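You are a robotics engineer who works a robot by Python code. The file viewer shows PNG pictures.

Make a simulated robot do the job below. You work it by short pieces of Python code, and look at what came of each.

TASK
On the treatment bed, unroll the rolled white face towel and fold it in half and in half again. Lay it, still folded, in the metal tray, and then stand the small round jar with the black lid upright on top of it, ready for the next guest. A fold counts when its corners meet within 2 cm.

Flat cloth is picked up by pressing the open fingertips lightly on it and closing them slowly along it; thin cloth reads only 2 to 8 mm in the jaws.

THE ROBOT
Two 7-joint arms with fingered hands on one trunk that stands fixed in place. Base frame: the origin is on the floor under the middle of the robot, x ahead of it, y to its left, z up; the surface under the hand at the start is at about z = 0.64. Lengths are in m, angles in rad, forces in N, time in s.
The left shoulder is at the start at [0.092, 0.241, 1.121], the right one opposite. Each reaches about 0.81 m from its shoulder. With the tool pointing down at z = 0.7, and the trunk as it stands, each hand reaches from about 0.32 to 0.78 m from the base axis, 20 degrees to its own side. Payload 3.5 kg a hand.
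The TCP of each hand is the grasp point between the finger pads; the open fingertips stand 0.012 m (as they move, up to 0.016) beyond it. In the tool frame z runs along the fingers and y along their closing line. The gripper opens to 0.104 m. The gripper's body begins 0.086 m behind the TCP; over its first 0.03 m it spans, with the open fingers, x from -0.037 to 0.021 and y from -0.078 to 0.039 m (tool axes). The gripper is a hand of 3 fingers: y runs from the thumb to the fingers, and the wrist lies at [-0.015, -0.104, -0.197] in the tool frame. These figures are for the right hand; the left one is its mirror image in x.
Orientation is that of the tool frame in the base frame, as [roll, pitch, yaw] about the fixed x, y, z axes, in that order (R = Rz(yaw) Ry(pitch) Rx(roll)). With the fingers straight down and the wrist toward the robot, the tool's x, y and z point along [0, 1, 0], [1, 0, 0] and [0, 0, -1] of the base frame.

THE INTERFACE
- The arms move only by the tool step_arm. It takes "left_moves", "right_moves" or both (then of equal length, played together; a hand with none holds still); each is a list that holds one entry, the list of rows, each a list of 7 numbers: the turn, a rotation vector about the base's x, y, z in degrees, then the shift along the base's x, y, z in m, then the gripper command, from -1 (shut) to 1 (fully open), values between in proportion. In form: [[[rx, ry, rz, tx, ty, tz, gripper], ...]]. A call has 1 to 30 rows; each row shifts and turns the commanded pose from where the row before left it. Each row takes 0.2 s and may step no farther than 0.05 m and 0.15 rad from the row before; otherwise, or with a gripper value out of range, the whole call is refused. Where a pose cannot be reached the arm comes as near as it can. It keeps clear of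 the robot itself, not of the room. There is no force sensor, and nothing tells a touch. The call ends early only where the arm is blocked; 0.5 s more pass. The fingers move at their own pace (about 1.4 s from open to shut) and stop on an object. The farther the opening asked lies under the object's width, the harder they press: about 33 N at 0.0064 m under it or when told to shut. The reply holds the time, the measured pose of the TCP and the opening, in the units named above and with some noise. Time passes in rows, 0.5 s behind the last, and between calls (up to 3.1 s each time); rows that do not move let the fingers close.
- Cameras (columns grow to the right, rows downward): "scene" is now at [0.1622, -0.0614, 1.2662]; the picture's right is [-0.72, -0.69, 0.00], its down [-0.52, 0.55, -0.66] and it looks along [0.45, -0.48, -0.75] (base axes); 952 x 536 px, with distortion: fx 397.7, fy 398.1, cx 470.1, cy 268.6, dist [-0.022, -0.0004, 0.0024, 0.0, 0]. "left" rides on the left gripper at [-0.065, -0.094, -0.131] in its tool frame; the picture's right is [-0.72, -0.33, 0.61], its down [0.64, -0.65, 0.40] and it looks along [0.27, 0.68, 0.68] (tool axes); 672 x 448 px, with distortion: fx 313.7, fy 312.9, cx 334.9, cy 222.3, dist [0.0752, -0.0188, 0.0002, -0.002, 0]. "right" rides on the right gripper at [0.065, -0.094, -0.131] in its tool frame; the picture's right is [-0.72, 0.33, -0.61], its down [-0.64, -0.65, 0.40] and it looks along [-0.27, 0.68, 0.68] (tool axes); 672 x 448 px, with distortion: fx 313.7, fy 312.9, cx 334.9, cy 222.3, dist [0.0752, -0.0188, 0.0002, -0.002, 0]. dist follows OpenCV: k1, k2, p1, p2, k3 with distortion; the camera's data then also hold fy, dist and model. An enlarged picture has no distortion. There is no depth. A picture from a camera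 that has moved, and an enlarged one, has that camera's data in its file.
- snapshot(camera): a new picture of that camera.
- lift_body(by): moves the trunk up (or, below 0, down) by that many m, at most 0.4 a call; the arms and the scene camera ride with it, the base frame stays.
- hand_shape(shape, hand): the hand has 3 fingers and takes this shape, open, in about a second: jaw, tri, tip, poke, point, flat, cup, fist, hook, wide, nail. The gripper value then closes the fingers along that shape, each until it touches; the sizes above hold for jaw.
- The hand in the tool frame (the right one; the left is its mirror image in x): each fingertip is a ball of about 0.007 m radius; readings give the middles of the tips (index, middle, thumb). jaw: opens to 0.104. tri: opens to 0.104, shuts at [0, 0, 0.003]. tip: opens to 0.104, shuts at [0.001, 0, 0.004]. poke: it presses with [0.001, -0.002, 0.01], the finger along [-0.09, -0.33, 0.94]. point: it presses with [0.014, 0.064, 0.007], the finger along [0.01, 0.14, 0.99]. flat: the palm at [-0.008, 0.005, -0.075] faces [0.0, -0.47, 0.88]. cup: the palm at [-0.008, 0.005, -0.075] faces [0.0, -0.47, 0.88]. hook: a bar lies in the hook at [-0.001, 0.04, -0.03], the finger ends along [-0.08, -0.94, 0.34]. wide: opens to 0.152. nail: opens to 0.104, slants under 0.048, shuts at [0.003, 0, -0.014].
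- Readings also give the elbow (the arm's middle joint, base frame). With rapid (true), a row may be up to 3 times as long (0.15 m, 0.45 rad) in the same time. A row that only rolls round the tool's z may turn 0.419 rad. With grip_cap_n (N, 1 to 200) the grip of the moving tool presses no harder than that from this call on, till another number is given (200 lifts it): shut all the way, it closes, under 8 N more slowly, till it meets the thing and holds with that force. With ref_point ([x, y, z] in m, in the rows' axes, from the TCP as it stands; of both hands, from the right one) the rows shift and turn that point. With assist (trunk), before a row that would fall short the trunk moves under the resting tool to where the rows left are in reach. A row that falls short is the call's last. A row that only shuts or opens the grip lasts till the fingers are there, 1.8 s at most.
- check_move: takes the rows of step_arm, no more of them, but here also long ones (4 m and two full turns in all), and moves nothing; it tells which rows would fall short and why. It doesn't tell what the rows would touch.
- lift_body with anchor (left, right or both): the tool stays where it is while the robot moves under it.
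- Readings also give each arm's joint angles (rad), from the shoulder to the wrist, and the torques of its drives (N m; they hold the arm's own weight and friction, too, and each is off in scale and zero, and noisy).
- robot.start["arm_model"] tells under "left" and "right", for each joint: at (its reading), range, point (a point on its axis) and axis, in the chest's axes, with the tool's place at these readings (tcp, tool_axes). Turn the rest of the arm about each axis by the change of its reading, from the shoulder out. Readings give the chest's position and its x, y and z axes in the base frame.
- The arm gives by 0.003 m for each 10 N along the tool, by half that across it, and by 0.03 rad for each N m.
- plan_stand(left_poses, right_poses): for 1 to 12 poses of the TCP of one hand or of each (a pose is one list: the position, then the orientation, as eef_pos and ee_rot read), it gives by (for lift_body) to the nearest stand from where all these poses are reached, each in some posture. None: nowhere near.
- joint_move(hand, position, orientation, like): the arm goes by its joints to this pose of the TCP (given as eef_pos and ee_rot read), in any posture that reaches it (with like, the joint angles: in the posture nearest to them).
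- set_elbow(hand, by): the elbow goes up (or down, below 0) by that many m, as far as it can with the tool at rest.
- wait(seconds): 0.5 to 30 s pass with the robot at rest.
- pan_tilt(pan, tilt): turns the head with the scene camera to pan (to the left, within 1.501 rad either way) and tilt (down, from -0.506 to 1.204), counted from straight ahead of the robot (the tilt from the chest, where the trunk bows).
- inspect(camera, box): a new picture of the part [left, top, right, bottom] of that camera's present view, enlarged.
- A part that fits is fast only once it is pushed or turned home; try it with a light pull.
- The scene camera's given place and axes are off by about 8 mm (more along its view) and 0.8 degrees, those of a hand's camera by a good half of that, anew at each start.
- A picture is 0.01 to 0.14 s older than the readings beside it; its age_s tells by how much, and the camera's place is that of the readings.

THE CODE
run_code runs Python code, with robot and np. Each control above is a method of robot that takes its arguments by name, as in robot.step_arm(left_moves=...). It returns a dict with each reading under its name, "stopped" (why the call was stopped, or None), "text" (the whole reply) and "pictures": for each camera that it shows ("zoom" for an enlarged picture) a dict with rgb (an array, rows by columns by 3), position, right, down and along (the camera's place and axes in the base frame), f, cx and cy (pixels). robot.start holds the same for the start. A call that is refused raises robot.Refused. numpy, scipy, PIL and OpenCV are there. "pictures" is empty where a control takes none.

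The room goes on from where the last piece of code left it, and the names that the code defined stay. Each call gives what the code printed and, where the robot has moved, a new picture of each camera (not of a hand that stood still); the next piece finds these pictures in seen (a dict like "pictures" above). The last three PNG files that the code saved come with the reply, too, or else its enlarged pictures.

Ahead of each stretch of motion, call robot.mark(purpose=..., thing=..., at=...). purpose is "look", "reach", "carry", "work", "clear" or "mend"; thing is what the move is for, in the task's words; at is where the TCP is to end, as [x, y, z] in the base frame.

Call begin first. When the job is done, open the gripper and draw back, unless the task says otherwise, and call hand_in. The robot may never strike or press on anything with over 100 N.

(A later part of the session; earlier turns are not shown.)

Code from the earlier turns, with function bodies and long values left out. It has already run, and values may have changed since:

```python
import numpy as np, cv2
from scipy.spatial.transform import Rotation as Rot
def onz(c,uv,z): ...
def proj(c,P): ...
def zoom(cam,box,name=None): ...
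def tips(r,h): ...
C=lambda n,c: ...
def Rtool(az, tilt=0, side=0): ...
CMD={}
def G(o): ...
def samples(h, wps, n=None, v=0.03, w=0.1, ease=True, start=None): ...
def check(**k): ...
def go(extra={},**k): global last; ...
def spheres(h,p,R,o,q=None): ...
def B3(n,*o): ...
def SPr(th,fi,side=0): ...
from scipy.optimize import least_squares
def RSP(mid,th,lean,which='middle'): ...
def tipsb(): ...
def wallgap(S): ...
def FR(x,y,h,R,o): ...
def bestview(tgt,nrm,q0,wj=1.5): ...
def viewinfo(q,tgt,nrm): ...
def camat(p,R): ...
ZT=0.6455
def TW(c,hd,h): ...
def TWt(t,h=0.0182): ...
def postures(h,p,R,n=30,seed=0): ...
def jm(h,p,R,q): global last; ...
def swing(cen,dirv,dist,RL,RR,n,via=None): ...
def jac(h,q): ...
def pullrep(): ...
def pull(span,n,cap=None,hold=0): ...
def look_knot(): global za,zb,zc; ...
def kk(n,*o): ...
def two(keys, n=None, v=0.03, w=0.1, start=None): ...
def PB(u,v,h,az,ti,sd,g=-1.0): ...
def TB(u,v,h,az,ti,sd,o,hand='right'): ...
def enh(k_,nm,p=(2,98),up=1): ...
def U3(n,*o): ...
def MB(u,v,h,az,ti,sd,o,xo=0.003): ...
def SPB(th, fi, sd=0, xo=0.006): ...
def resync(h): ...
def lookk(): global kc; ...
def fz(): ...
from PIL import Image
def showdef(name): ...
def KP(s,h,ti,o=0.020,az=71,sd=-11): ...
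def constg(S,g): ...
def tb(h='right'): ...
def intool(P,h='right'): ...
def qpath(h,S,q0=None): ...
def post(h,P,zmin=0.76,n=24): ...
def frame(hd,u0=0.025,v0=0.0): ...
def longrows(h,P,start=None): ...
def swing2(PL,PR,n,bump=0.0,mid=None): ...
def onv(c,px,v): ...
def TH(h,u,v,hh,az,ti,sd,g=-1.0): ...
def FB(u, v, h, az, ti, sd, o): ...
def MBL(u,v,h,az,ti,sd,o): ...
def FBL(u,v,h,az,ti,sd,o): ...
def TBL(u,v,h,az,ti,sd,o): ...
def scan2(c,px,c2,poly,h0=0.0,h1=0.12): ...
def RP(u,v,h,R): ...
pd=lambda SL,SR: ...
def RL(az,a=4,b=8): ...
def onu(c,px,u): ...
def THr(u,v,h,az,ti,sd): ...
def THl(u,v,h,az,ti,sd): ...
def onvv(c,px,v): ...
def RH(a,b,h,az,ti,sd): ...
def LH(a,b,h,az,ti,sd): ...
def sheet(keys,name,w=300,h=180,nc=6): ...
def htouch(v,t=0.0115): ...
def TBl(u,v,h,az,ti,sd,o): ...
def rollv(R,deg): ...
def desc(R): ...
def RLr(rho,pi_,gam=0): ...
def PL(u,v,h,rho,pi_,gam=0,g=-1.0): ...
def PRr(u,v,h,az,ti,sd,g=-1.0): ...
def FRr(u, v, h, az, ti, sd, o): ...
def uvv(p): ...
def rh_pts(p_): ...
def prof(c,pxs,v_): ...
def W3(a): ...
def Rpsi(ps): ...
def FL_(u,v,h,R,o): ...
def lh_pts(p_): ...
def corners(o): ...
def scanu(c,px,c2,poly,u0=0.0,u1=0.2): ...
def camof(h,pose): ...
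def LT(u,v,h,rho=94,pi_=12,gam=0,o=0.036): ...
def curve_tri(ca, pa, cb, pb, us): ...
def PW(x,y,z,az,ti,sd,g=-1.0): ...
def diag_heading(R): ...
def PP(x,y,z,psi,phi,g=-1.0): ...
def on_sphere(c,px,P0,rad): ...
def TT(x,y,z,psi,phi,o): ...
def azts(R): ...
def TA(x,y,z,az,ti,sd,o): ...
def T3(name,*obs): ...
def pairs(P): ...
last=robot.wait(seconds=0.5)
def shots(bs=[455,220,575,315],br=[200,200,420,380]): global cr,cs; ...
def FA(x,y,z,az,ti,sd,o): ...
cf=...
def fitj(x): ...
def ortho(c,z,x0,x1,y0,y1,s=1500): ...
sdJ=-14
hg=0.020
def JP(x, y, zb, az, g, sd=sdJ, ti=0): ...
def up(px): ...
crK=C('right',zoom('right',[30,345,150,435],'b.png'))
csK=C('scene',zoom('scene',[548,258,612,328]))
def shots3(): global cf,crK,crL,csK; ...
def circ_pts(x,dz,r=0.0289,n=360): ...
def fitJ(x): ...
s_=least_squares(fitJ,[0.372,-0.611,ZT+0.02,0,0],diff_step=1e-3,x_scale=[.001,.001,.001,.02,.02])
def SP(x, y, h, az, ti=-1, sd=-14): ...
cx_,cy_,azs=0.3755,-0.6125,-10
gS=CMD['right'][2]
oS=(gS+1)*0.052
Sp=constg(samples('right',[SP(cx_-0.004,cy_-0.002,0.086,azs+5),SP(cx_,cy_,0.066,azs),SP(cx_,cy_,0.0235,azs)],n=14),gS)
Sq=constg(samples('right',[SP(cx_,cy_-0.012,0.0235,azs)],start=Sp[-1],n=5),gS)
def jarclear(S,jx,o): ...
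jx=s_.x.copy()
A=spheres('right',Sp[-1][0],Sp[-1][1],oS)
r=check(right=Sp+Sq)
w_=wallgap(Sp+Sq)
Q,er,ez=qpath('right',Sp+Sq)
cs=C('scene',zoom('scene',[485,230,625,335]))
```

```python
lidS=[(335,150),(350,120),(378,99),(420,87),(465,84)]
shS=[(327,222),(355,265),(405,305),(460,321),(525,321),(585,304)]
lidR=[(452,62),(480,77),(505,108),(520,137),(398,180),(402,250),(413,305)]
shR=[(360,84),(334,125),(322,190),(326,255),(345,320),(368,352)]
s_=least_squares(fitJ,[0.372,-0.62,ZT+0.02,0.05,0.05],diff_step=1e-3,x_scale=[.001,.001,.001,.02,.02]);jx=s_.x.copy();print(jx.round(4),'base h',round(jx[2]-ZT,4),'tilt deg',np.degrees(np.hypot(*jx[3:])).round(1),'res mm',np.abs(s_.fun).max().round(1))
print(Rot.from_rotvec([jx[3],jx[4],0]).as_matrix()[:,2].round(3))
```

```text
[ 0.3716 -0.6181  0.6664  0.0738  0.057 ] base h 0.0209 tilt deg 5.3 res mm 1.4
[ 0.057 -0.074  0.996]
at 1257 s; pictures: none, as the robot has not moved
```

```python
Rt=Rot.from_rotvec([jx[3],jx[4],0]).as_matrix();Rg=Rt@Rtool(azs,0,sdJ)
pg=jx[:3]+Rt@np.array([0,0,hg])-Rg@np.array([-0.0024,0,0.0035])
S0=constg(samples('right',[(CMD['right'][0]+np.array([0,0.001,0.010]),CMD['right'][1],gS),(pg,Rg,gS)],n=5),gS)
print(jarclear(S0,jx,oS))
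NX,NY=0.397,-0.612
S1=samples('right',[(pg+np.array([0.003,0.001,0.013]),Rg,-1.0),JP(NX+0.006,NY,ZT+0.036,azs,-1),JP(NX+0.005,NY,ZT+0.028,azs,-1),JP(NX,NY,ZT+0.021,azs,-1),JP(NX,NY,ZT+0.019,azs,-1)],start=(pg,Rg,-1.0),n=13)
pe,Re,_=S1[-1];S2=[(pe,Re,G(0.060)),(pe,Re,G(0.069)),(pe,Re,gS)]
S=S0+[(pg,Rg,-1.0)]+S1+S2
r=check(right=S);w_=wallgap(S0+S2)
if 'every row' in r['text'] and w_>0.005:
    robot.mark(purpose='mend',thing='jar: move it to the flat middle of the towel',at=[float(x) for x in pe])
    go(right=S0+[(pg,Rg,-1.0)],extra=dict(grip_cap_n=12));op=last['right_opening'];print('opening',op)
    if 0.045<op<0.058:
        go(right=S1+S2)
        crE=C('right',zoom('right',[255,200,415,370],'b.png'))
        cs=C('scene',zoom('scene',[485,230,625,335]));Image.fromarray(np.clip((cs['rgb'].astype(float)/255)**0.9*255,0,255).astype(np.uint8)).save('a.png')
```

```text
[0.006 0.006 0.007 0.009 0.01 ]
every row is in reach
right fingertips at the last pose, as now bent (base frame): [[0.443, -0.613, 0.682], [0.44, -0.63, 0.686], [0.35, -0.602, 0.684]]
tray gap 0.014
right pos [ 0.3728 -0.6183  0.6895] err mm [-0.6 -1.6  0.1] rot err [-0.2 -0.2  0. ] open 0.051 
   q [0.431, 1.991, -1.094, 1.854, 0.265, -0.148, 1.529] tau [3.6, 12.9, 3.8, -1.61, -0.04, -0.15, 0.04] elbow [0.1298, -0.5241, 1.1199]
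t 1260.3 stopped None chest [0.1129, 0.0002, 1.0262] []
opening 0.051
right pos [ 0.3959 -0.6104  0.6882] err mm [-1.7 -1.5  0.9] rot err [-0.1 -0.1 -0.3] open 0.0772 
   q [0.503, 1.932, -1.089, 1.899, 0.197, -0.309, 1.536] tau [3.46, 12.95, 4.35, -1.38, -0.12, -0.16, 0.04] elbow [0.1306, -0.5326, 1.1041]
t 1264.9 stopped None chest [0.1129, 0.0002, 1.0262] []
at 1265 s; pictures: scene, right, b.png, a.png
```

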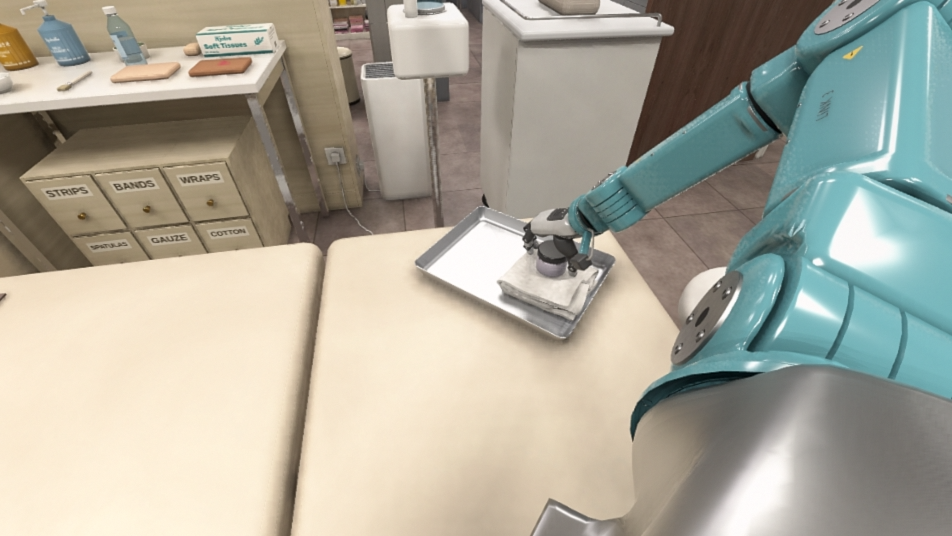

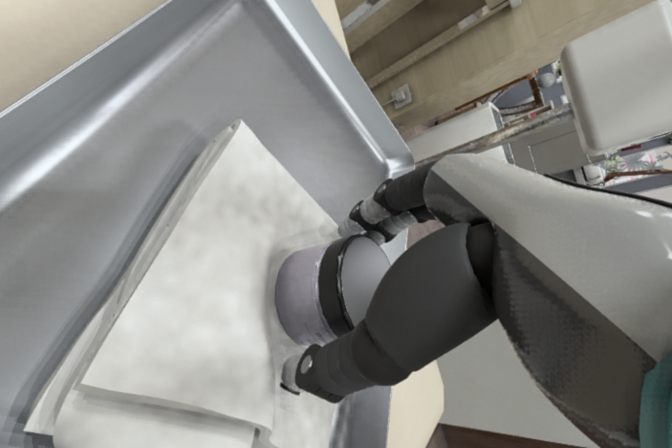

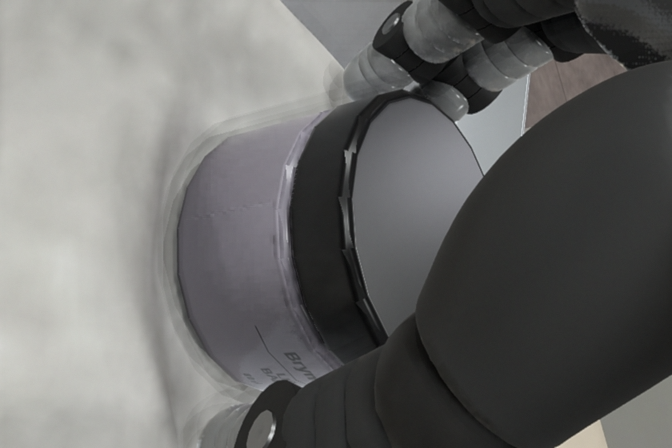

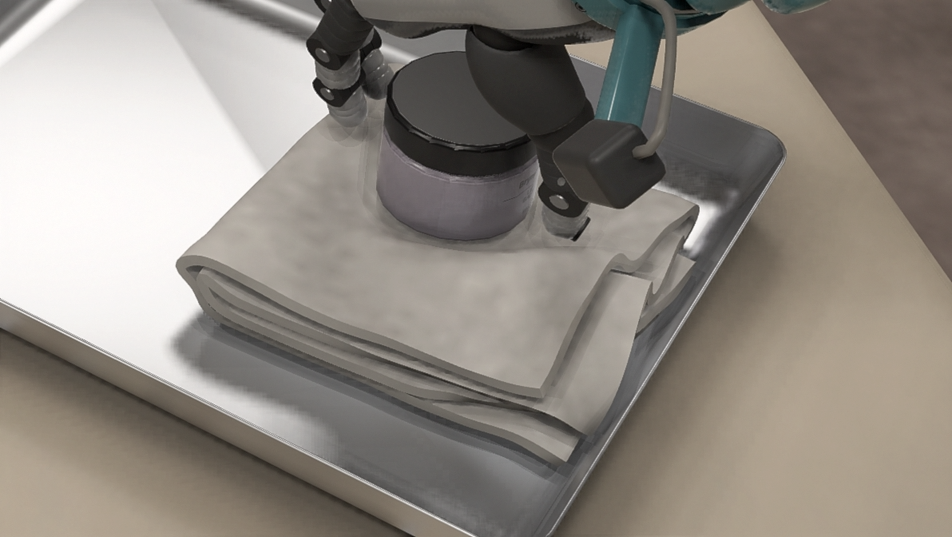

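```python
BL0=np.array([0.311,-0.637]);H0=np.array([0.3975,-0.612]);hP=0.0225
def HP(blx,bly,th,h=None):
    t=np.radians(th);Hh=np.array([blx,bly])+np.array([[np.cos(t),-np.sin(t)],[np.sin(t),np.cos(t)]])@(H0-BL0)
    return SP(Hh[0],Hh[1],hP if h is None else h,azs+th,ti=1)
Sp=constg(samples('right',[HP(*BL0,0)],n=4),gS)
Sq=constg(samples('right',[HP(0.325,-0.637,1.5),HP(0.341,-0.658,11),HP(0.3305,-0.664,12)],start=Sp[-1],n=16),gS)
print(jarclear(Sp,np.array([0.396,-0.613,ZT+0.019,0.03,0.0]),oS))
r=check(right=Sp+Sq);w_=wallgap(Sp+Sq);Q,er,ez=qpath('right',Sp+Sq);print(Q[-1].round(2),np.abs(np.diff(Q,axis=0)).max().round(2))
def shots4():
    global cs,cf,crW
    cf=C('right',robot.snapshot(camera='right')['pictures']['right'])
    cs=C('scene',zoom('scene',[495,220,625,325]));Image.fromarray(np.clip((cs['rgb'].astype(float)/255)**0.9*255,0,255).astype(np.uint8)).save('a.png')
    crW=C('right',zoom('right',[20,250,400,448],'b.png'))
if 'every row' in r['text'] and w_>0.005:
    robot.mark(purpose='mend',thing='folded towel: true its corners against the tray walls',at=[float(x) for x in Sq[-1][0]])
    go(right=Sp+Sq);print([(t-[0,0,ZT]).round(4) for t in tips(last,'right')]);shots4()
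```

```text
[0.009 0.009 0.009 0.009]
every row is in reach
right fingertips at the last pose, as now bent (base frame): [[0.454, -0.615, 0.667], [0.455, -0.631, 0.671], [0.363, -0.624, 0.667]]
tray gap 0.027
[ 0.61  1.84 -1.18  1.74  0.06 -0.09  1.44] 0.06
right pos [ 0.409  -0.621   0.6714] err mm [-0.8 -1.3  0.2] rot err [ 0.1 -0.2 -0.3] open 0.0624 
   q [0.637, 1.845, -1.203, 1.737, 0.051, -0.082, 1.449] tau [2.61, 13.07, 4.46, -1.48, 0.01, -0.21, 0.02] elbow [0.1253, -0.5389, 1.0751]
t 1269.1 stopped None chest [0.1129, 0.0003, 1.0262] []
[array([ 0.4454, -0.615 ,  0.0211]), array([ 0.4477, -0.6312,  0.0251]), array([ 0.3698, -0.6218,  0.0222])]
at 1269 s; pictures: scene, right, a.png, b.png
```

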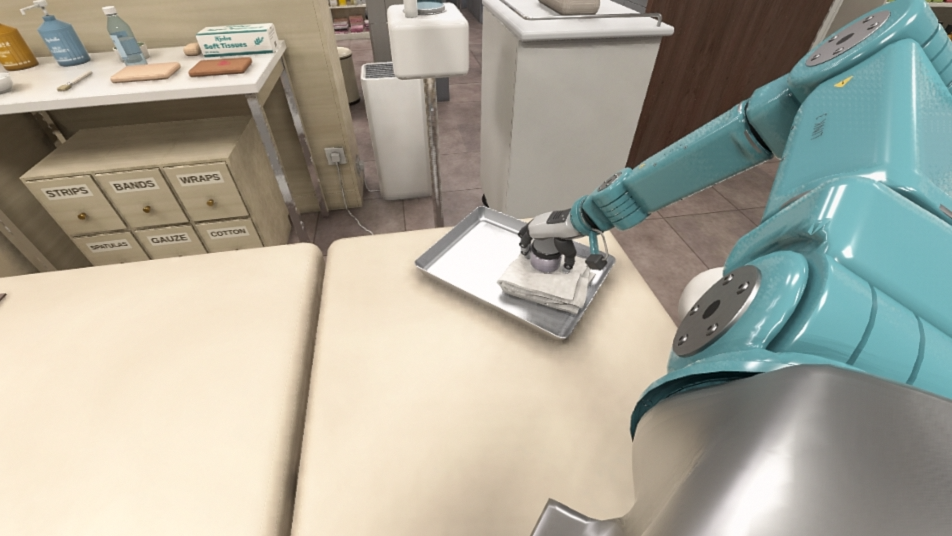

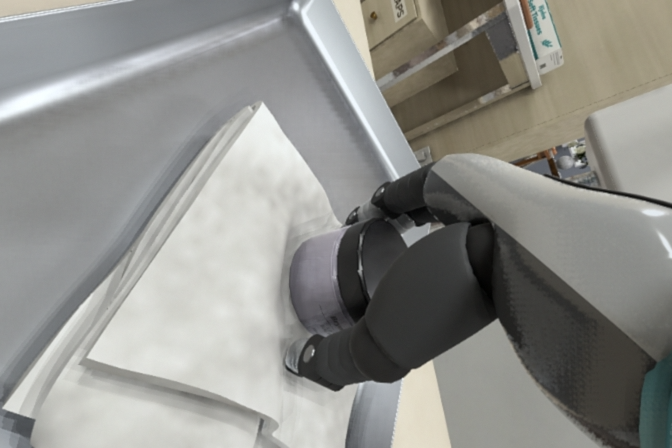

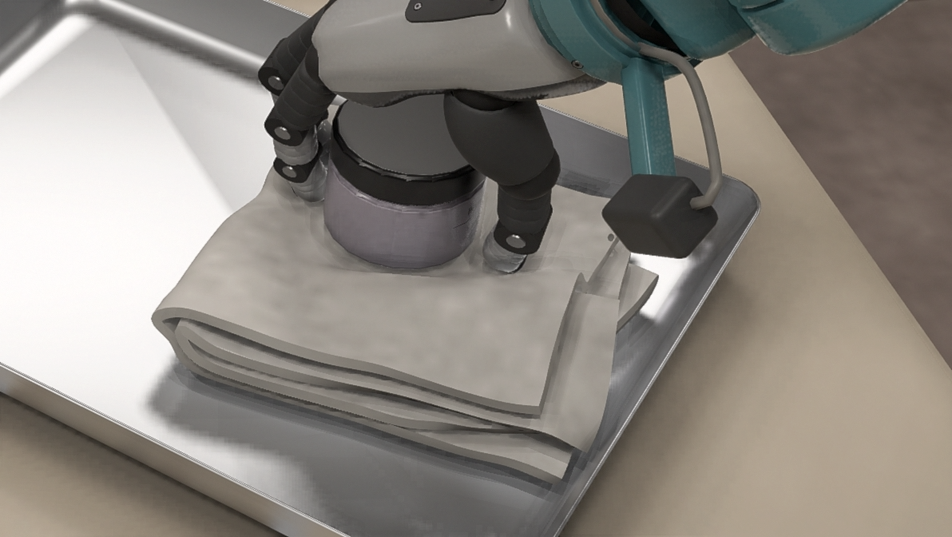

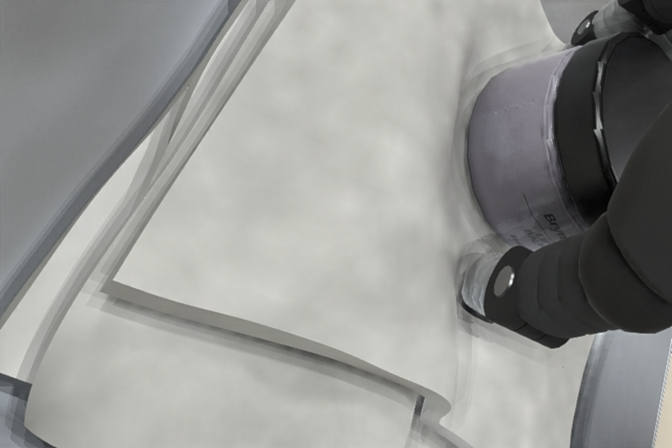

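```python
T3('K1 top',(crW,(114,281)),(cs,(540,405)))
print('K2',onz(cs,(565,478),ZT+0.004).round(4),'K3',onz(cs,(584,452),ZT+0.009).round(4),'BL',onz(cs,(656,275),ZT+0.012).round(4),'CH',onz(cs,(153,318),ZT+0.022).round(4))
print('far edge',[onz(cs,(575,188),ZT+z).round(4) for z in (0.015,0.025)],[onz(cf,(351,415),ZT+z).round(4) for z in (0.015,0.025)])
print(last['right_fingertips'],CMD['right'][2],last['right_joint torques'])
```

```text
K1 top [ 0.325  -0.5494  0.0319]  [0.0007, 0.0007]
K2 [ 0.3113 -0.5496  0.6495] K3 [ 0.3098 -0.5597  0.6545] BL [ 0.3228 -0.6542  0.6575] CH [ 0.4592 -0.5185  0.6675]
far edge [array([ 0.3668, -0.6793,  0.6605]), array([ 0.3636, -0.6676,  0.6705])] [array([ 0.3706, -0.6808,  0.6605]), array([ 0.3656, -0.6683,  0.6705])]
[[0.0061, 0.0365, 0.0042], [-0.0106, 0.0383, 0.0043], [0.0011, -0.0393, 0.0027]] 0.5 [2.61, 13.07, 4.46, -1.48, 0.01, -0.21, 0.02]
at 1269 s; pictures: none, as the robot has not moved
```

```python
def nudge(dx,dy,dth,n=6,dz=0.0,about=None):
    p,R,g=CMD['right'];Rz_=Rot.from_euler('z',np.radians(dth)).as_matrix()
    c=p if about is None else np.array([about[0],about[1],p[2]])
    return constg(samples('right',[(c+Rz_@(p-c)+np.array([dx,dy,dz]),Rz_@R,g)],n=n),g)
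S=nudge(0.001,-0.016,2.5)
r=check(right=S);w_=wallgap(S)
if 'every row' in r['text'] and w_>0.005:
    robot.mark(purpose='mend',thing='folded towel: true its corners against the tray walls',at=[float(x) for x in S[-1][0]])
    go(right=S);print([(t-[0,0,ZT]).round(4) for t in tips(last,'right')]);shots4()
```

```text
every row is in reach
right fingertips at the last pose, as now bent (base frame): [[0.447, -0.629, 0.666], [0.449, -0.646, 0.67], [0.371, -0.639, 0.667]]
tray gap 0.036
right pos [ 0.4101 -0.6363  0.6722] err mm [-0.7 -0.6  1. ] rot err [ 0.2 -0.1 -0.4] open 0.0619 
   q [0.641, 1.829, -1.204, 1.649, 0.031, 0.016, 1.429] tau [2.93, 12.84, 4.59, -1.94, 0.07, -0.17, 0.04] elbow [0.1256, -0.5438, 1.0711]
t 1270.6 stopped None chest [0.1129, 0.0003, 1.0262] []
[array([ 0.4463, -0.6288,  0.0219]), array([ 0.4479, -0.6449,  0.026 ]), array([ 0.3691, -0.6388,  0.0229])]
at 1271 s; pictures: scene, right, a.png, b.png
```

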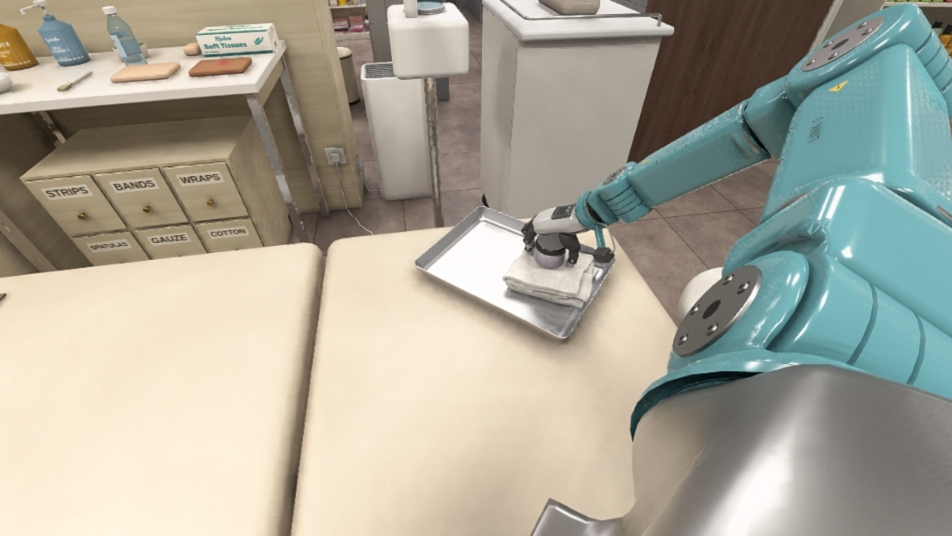

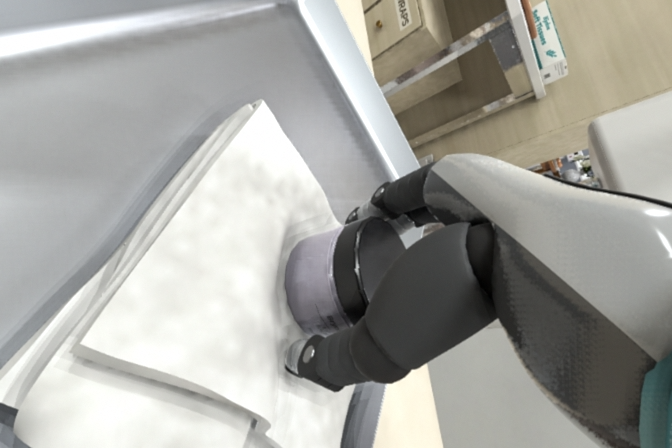

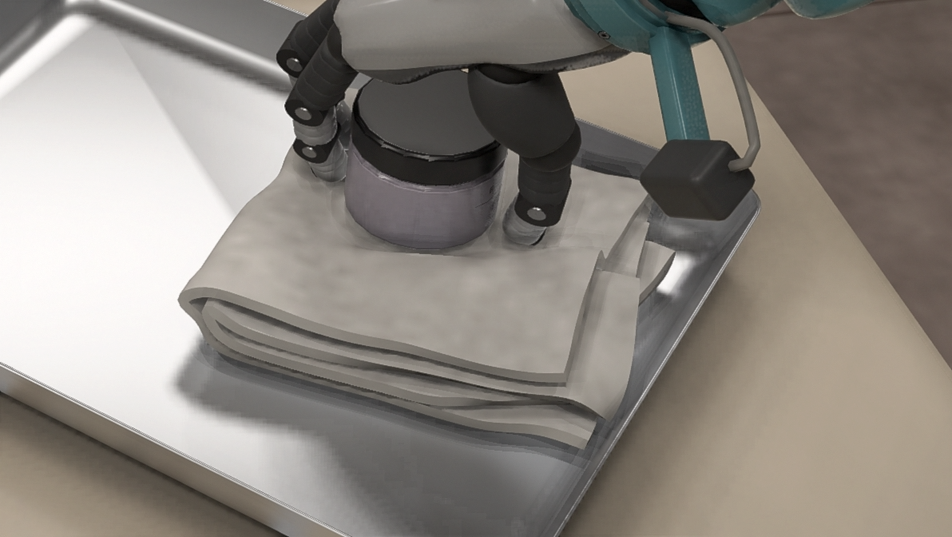

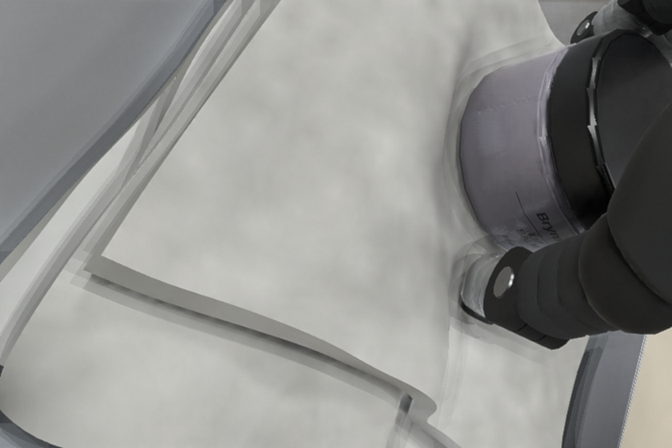

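```python
shots4()
print(last['right'] if 'right' in last else list(last.keys()))
```

```text
['stopped', 'text', 'clock', 'left_eef_pos', 'left_ee_rot', 'left_opening', 'left_shape', 'left_fingertips', 'left_joint angles', 'left_joint torques', 'left_elbow', 'right_eef_pos', 'right_ee_rot', 'right_opening', 'right_shape', 'right_fingertips', 'right_joint angles', 'right_joint torques', 'right_elbow', "right joints allow a turn about the tool's z of", 'trunk travel left (down, up)', 'chest position', 'chest axes', 'head pan, tilt', 'pictures']
at 1271 s; pictures: a.png, b.png
```

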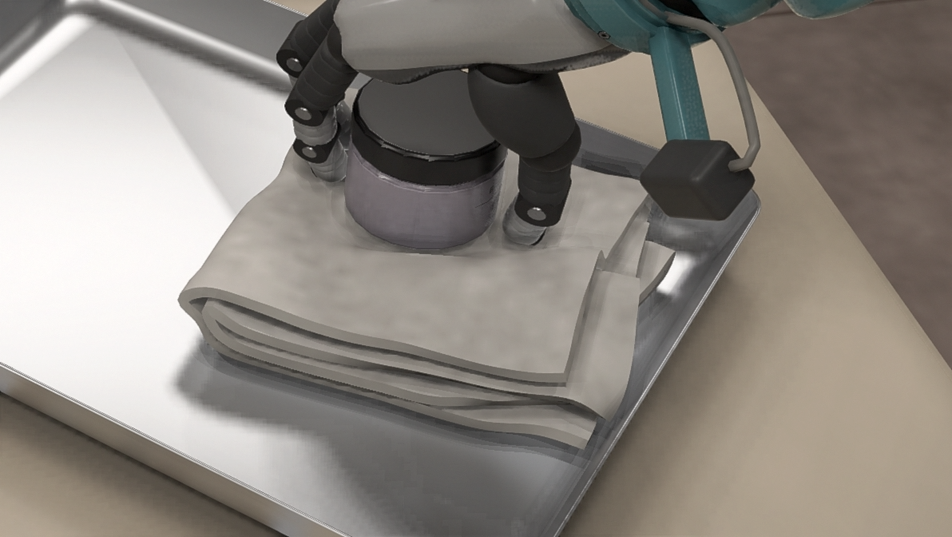

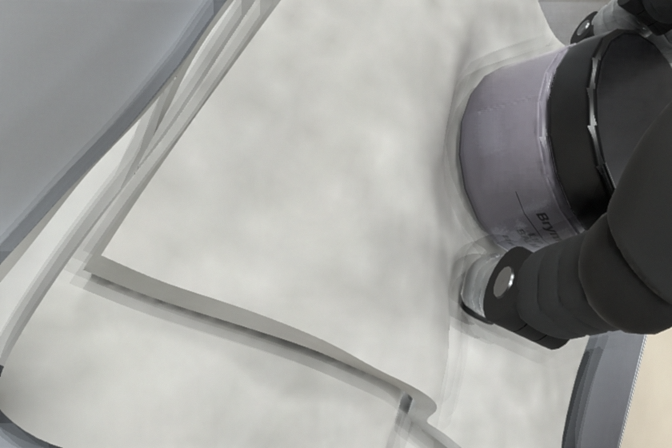

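```python
K1=T3('K1',(cs,(565,374)),(crW,(102,257)))
for nm,px,h in (('K2',(585,447),0.008),('K3',(606,420),0.018),('BL',(676,252),0.012),('K2',(585,447),0.012),('K3',(606,420),0.022)):
    print(nm,h,onz(cs,px,ZT+h).round(4))
cz=C('scene',zoom('scene',[565,235,625,285],'c.png'))
Image.fromarray(cf['rgb']).save('d.png')
print(tips(last,'right'))
```

```text
K1 [ 0.3242 -0.5653  0.0342]  [0.0, 0.0]
K2 0.008 [ 0.3106 -0.5629  0.6535]
K3 0.018 [ 0.3077 -0.5692  0.6635]
BL 0.012 [ 0.3215 -0.6704  0.6575]
K2 0.012 [ 0.3098 -0.5592  0.6575]
K3 0.022 [ 0.3069 -0.5653  0.6675]
[[ 0.4463 -0.6288  0.6674]
 [ 0.4479 -0.6449  0.6715]
 [ 0.3691 -0.6388  0.6684]]
at 1271 s; pictures: c.png, d.png
```

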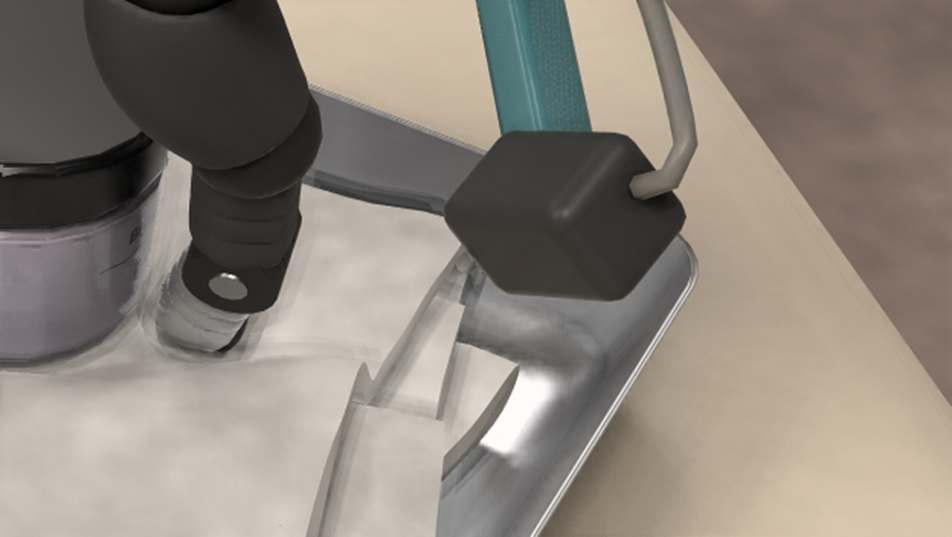

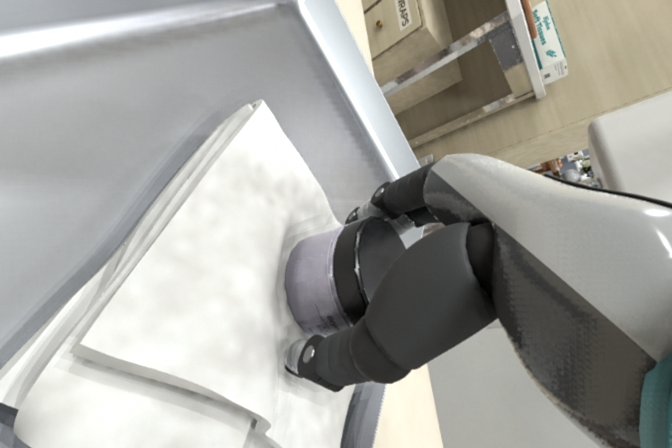

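```python
for nm,px,hs in (('TL',(465,250),(0.012,0.018,0.024)),('edge',(310,183),(0.015,0.02,0.025)),('edge2',(440,213),(0.015,0.02,0.025)),('BL',(519,367),(0.008,0.012)),('kink',(362,365),(0.026,0.03,0.034)),('rim',(313,86),(0.0285,)),('rim2',(480,153),(0.0285,))):
    print(nm,[onz(cz,px,ZT+h)[:2].round(4).tolist() for h in hs])
print(last['right_joint torques'], last['right_opening'])
c2=C('right',zoom('right',[200,340,440,448],'b.png'))
```

```text
TL [[0.342, -0.6949], [0.3405, -0.6877], [0.3389, -0.6805]]
edge [[0.3724, -0.6926], [0.3708, -0.6866], [0.3692, -0.6806]]
edge2 [[0.3491, -0.6985], [0.3477, -0.6924], [0.3463, -0.6864]]
BL [[0.3226, -0.6748], [0.3217, -0.6702]]
kink [[0.3413, -0.6388], [0.3402, -0.6343], [0.3391, -0.6299]]
rim [[0.3791, -0.7029]]
rim2 [[0.3459, -0.7024]]
[2.93, 12.84, 4.59, -1.94, 0.07, -0.17, 0.04] 0.0619
at 1271 s; pictures: b.png
```

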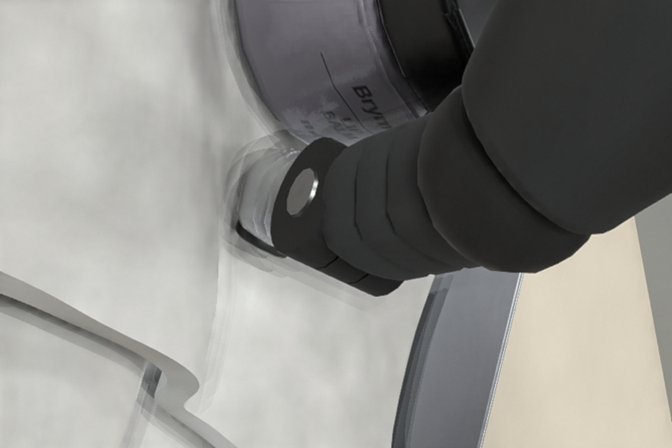

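```python
S=nudge(0.0,-0.010,1.5,n=5)
wallgap(S);r=check(right=S)
if 'every row' in r['text']:
    robot.mark(purpose='work',thing='white face towel',at=S[-1][0].round(3).tolist())
    go(right=S)
    shots4()
    cz=C('scene',zoom('scene',[565,235,625,285],'c.png'))
    print(tips(last,'right'),last['right_opening'])
```

```text
tray gap 0.034
every row is in reach
right fingertips at the last pose, as now bent (base frame): [[0.446, -0.638, 0.666], [0.448, -0.654, 0.67], [0.37, -0.65, 0.667]]
right pos [ 0.4096 -0.6455  0.6709] err mm [-1.2  0.2 -0.3] rot err [ 0.  -0.3 -0.4] open 0.0619 
   q [0.674, 1.815, -1.232, 1.597, 0.021, 0.073, 1.408] tau [2.77, 13.75, 4.42, -2.09, 0.07, -0.15, 0.0] elbow [0.1253, -0.5387, 1.0674]
t 1272.0 stopped None chest [0.1129, 0.0003, 1.0262] []
[[ 0.4456 -0.637   0.6662]
 [ 0.4476 -0.6531  0.6703]
 [ 0.3687 -0.6491  0.667 ]] 0.0619
at 1272 s; pictures: scene, right, a.png, b.png, c.png
```

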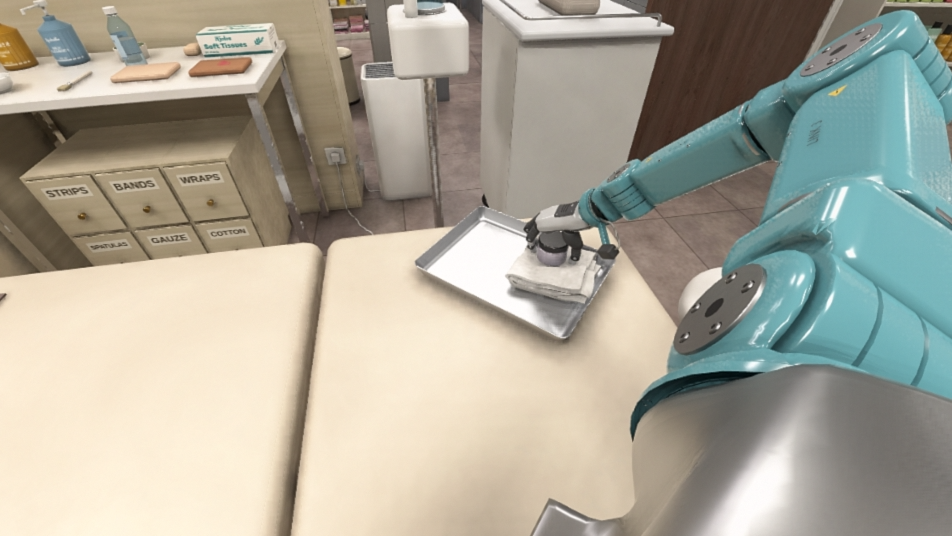

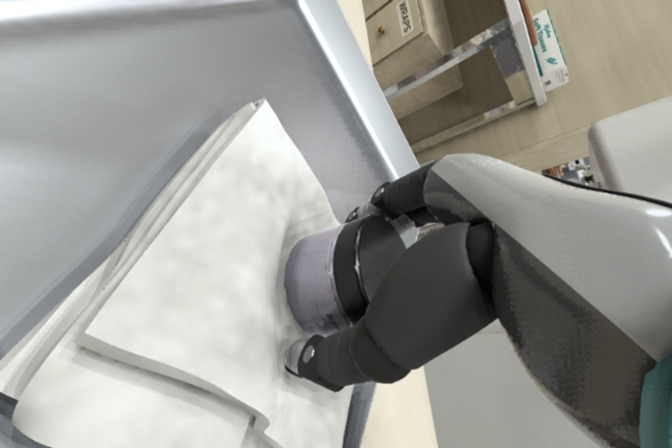

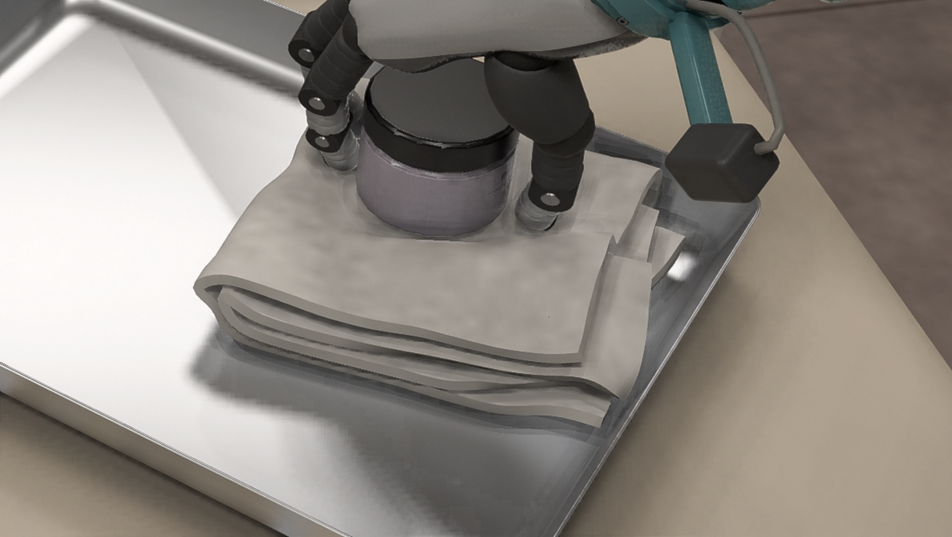

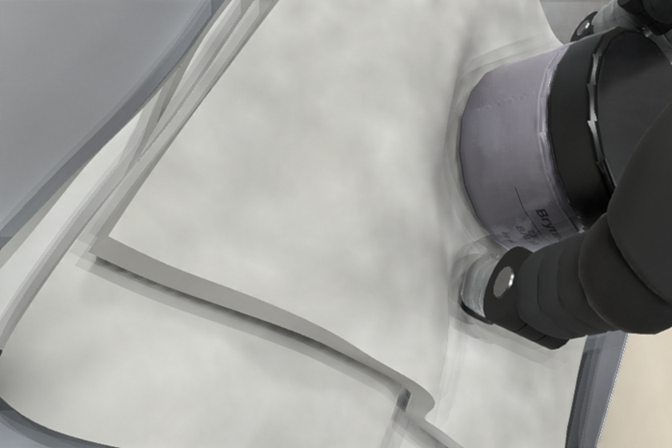

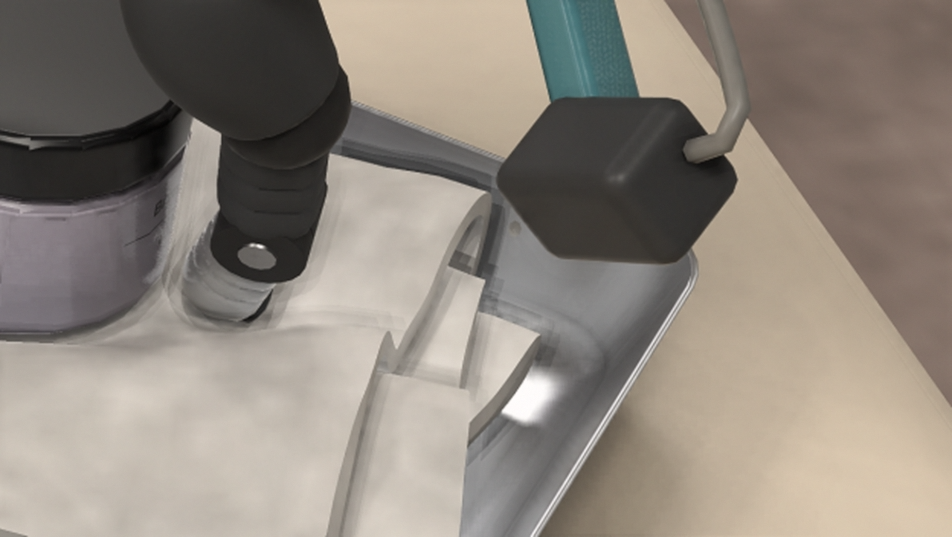

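```python
K1=T3('K1',(cs,(580,353)),(crW,(109,237)))
for nm,px,hs in (('K2',(601,428),(0.006,0.010,0.014)),('K3',(618,398),(0.016,0.020,0.024))):
    print(nm,[onz(cs,px,ZT+h)[:2].round(4).tolist() for h in hs])
for nm,px,hs in (('TL',(490,195),(0.02,0.025,0.03)),('TLlow',(480,265),(0.008,0.012,0.016)),('BL',(539,337),(0.008,0.012,0.016)),('rim',(355,102),(0.0285,)),('rim2',(500,160),(0.0285,)),('rimc',(696,280),(0.0285,))):
    print(nm,[onz(cz,px,ZT+h)[:2].round(4).tolist() for h in hs])
csK=C('scene',zoom('scene',[555,275,605,315],'a.png'))
```

```text
K1 [ 0.3239 -0.5751  0.0368]  [0.0004, 0.0004]
K2 [[0.31, -0.5764], [0.3092, -0.5725], [0.3084, -0.5687]]
K3 [[0.3088, -0.5833], [0.308, -0.5794], [0.3072, -0.5754]]
TL [[0.3421, -0.7027], [0.3407, -0.6966], [0.3394, -0.6904]]
TLlow [[0.3392, -0.6974], [0.3381, -0.6927], [0.3371, -0.6879]]
BL [[0.3227, -0.6848], [0.3218, -0.6801], [0.3209, -0.6754]]
rim [[0.3707, -0.7032]]
rim2 [[0.3421, -0.7027]]
rimc [[0.3008, -0.6913]]
at 1272 s; pictures: a.png
```

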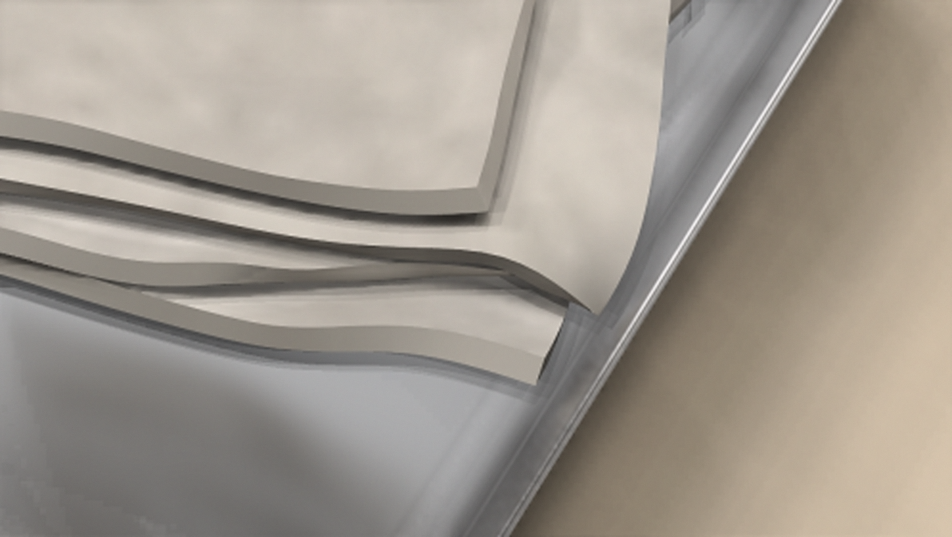

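```python
p,R,g=CMD['right']
dz=np.cumsum([0.002,0.002,0.003,0.004,0.007,0.012,0.016,0.016,0.010])
gs=np.linspace(g,G(0.09),len(dz)+1)[1:]
gs=[g,g,g,g,G(0.082),G(0.086),G(0.09),G(0.09),G(0.09)]
S=[(p+np.array([0,0,d]),R,gg) for d,gg in zip(dz,gs)]
r=check(right=S)
if 'every row' in r['text']:
    robot.mark(purpose='clear',thing='white face towel',at=S[-1][0].round(3).tolist())
    go(right=S)
    cf=C('right',robot.snapshot(camera='right')['pictures']['right'])
    q=proj(cf,np.array([0.316,-0.575,ZT+0.02]))[0];print(q);q=np.clip(q,[75,50],[597,398]);crK=C('right',zoom('right',[int(q[0]-75),int(q[1]-50),int(q[0]+75),int(q[1]+50)],'b.png'))
    cs=C('scene',zoom('scene',[495,220,625,325]));Image.fromarray(np.clip((cs['rgb'].astype(float)/255)**0.9*255,0,255).astype(np.uint8)).save('a.png')
    csK=C('scene',zoom('scene',[555,275,605,315],'c.png'))
```

```text
every row is in reach
right fingertips at the last pose, as now bent (base frame): [[0.446, -0.638, 0.738], [0.448, -0.654, 0.742], [0.37, -0.65, 0.739]]
right pos [ 0.4116 -0.6457  0.7427] err mm [ 0.8  0.  -0.5] rot err [ 0.1 -0.3  0. ] open 0.0909 
   q [0.532, 2.019, -1.082, 1.698, 0.061, 0.143, 1.489] tau [4.12, 14.23, 4.09, -2.63, 0.19, -0.04, 0.04] elbow [0.1247, -0.5223, 1.1293]
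t 1274.3 stopped None chest [0.113, 0.0002, 1.0261] []
[ -9.0703 363.7967]
at 1274 s; pictures: scene, right, b.png, a.png, c.png
```

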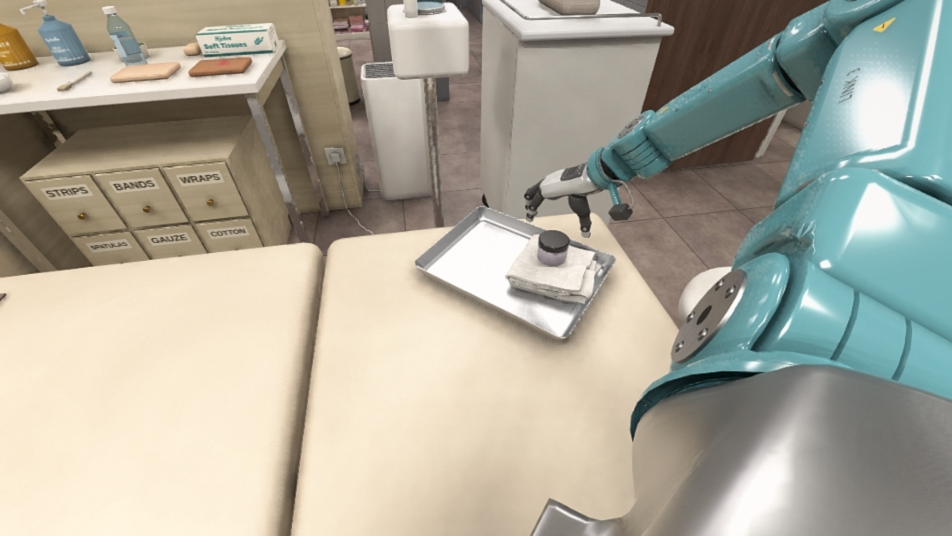

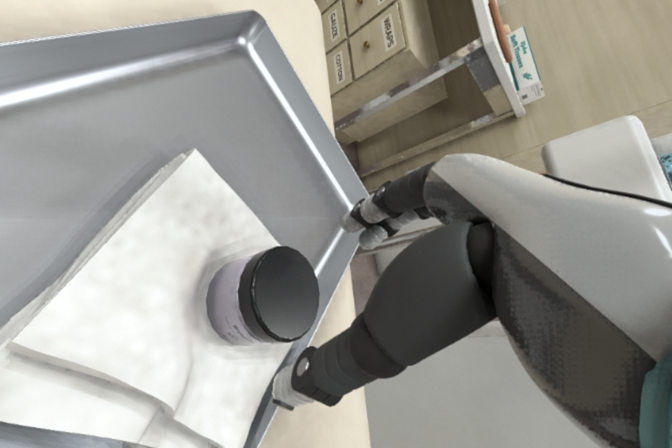

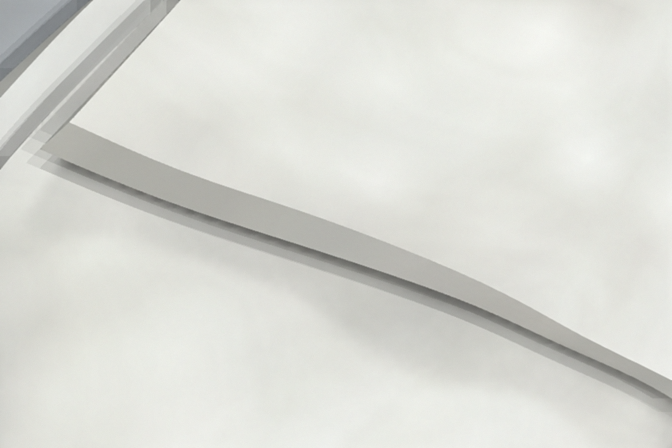

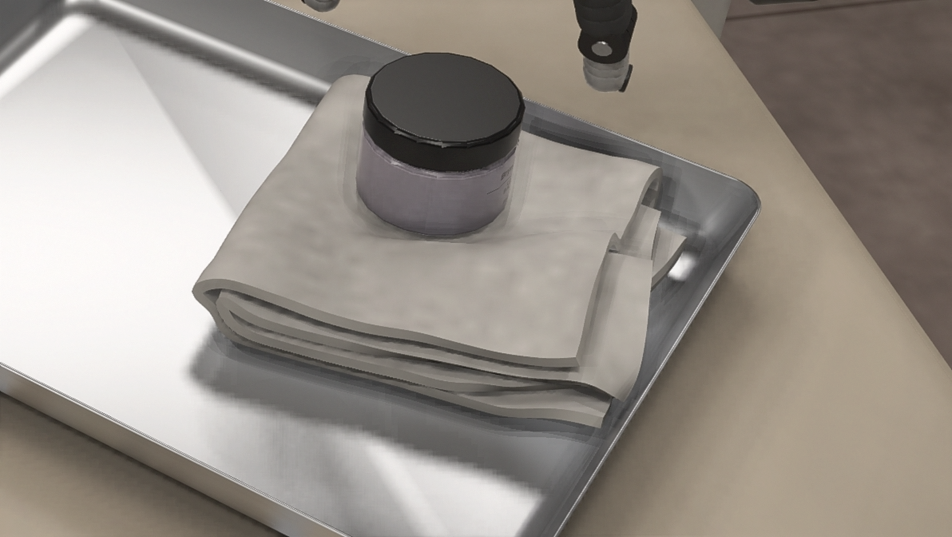

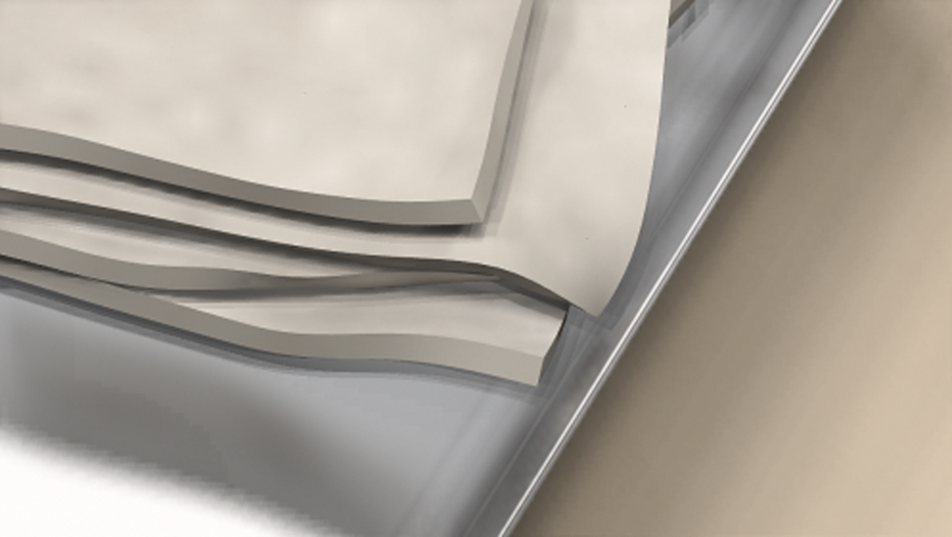

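```python
W=TA(0.300,-0.686,ZT+0.088,36,6,-15,0.09)
S=samples('right',[W],n=7)
print(len(S));wallgap(S)
print(jarclear(S,np.array([0.408,-0.650,ZT+0.02,0,0]),0.09))
r=check(right=S)
if 'every row' in r['text']:
    robot.mark(purpose='look',thing='white face towel',at=S[-1][0].round(3).tolist())
    go(right=S)
    cf=C('right',robot.snapshot(camera='right')['pictures']['right'])
    q=proj(cf,np.array([0.314,-0.578,ZT+0.02]))[0];print(q);q=np.clip(q,[60,45],[612,403]);crK=C('right',zoom('right',[int(q[0]-60),int(q[1]-45),int(q[0]+60),int(q[1]+45)],'b.png'))
    q=proj(cf,np.array([0.325,-0.68,ZT+0.016]))[0];print(q);q=np.clip(q,[60,40],[612,408]);crL=C('right',zoom('right',[int(q[0]-60),int(q[1]-40),int(q[0]+60),int(q[1]+40)],'c.png'))
    csK=C('scene',zoom('scene',[555,250,619,315]));Image.fromarray(np.clip((csK['rgb'].astype(float)/255)**0.85*255,0,255).astype(np.uint8)).save('a.png')
```

```text
7
tray gap 0.053
[0.023 0.024 0.025 0.025 0.026 0.026 0.026]
every row is in reach
right fingertips at the last pose, as now bent (base frame): [[0.38, -0.622, 0.742], [0.389, -0.635, 0.746], [0.298, -0.687, 0.733]]
right pos [ 0.3395 -0.6565  0.7414] err mm [-1.6 -1.3 -0.4] rot err [ 0.3 -0.2 -0.1] open 0.0909 
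   q [1.117, 1.981, -1.602, 1.428, -0.007, 0.789, 0.958] tau [0.47, 10.93, 4.9, -1.77, 0.52, 0.1, 0.1] elbow [0.0637, -0.5275, 1.0834]
t 1276.2 stopped None chest [0.1128, 0.0004, 1.0254] []
[178.7178 201.7753]
[231.1227 356.9202]
at 1276 s; pictures: scene, right, b.png, c.png, a.png
```

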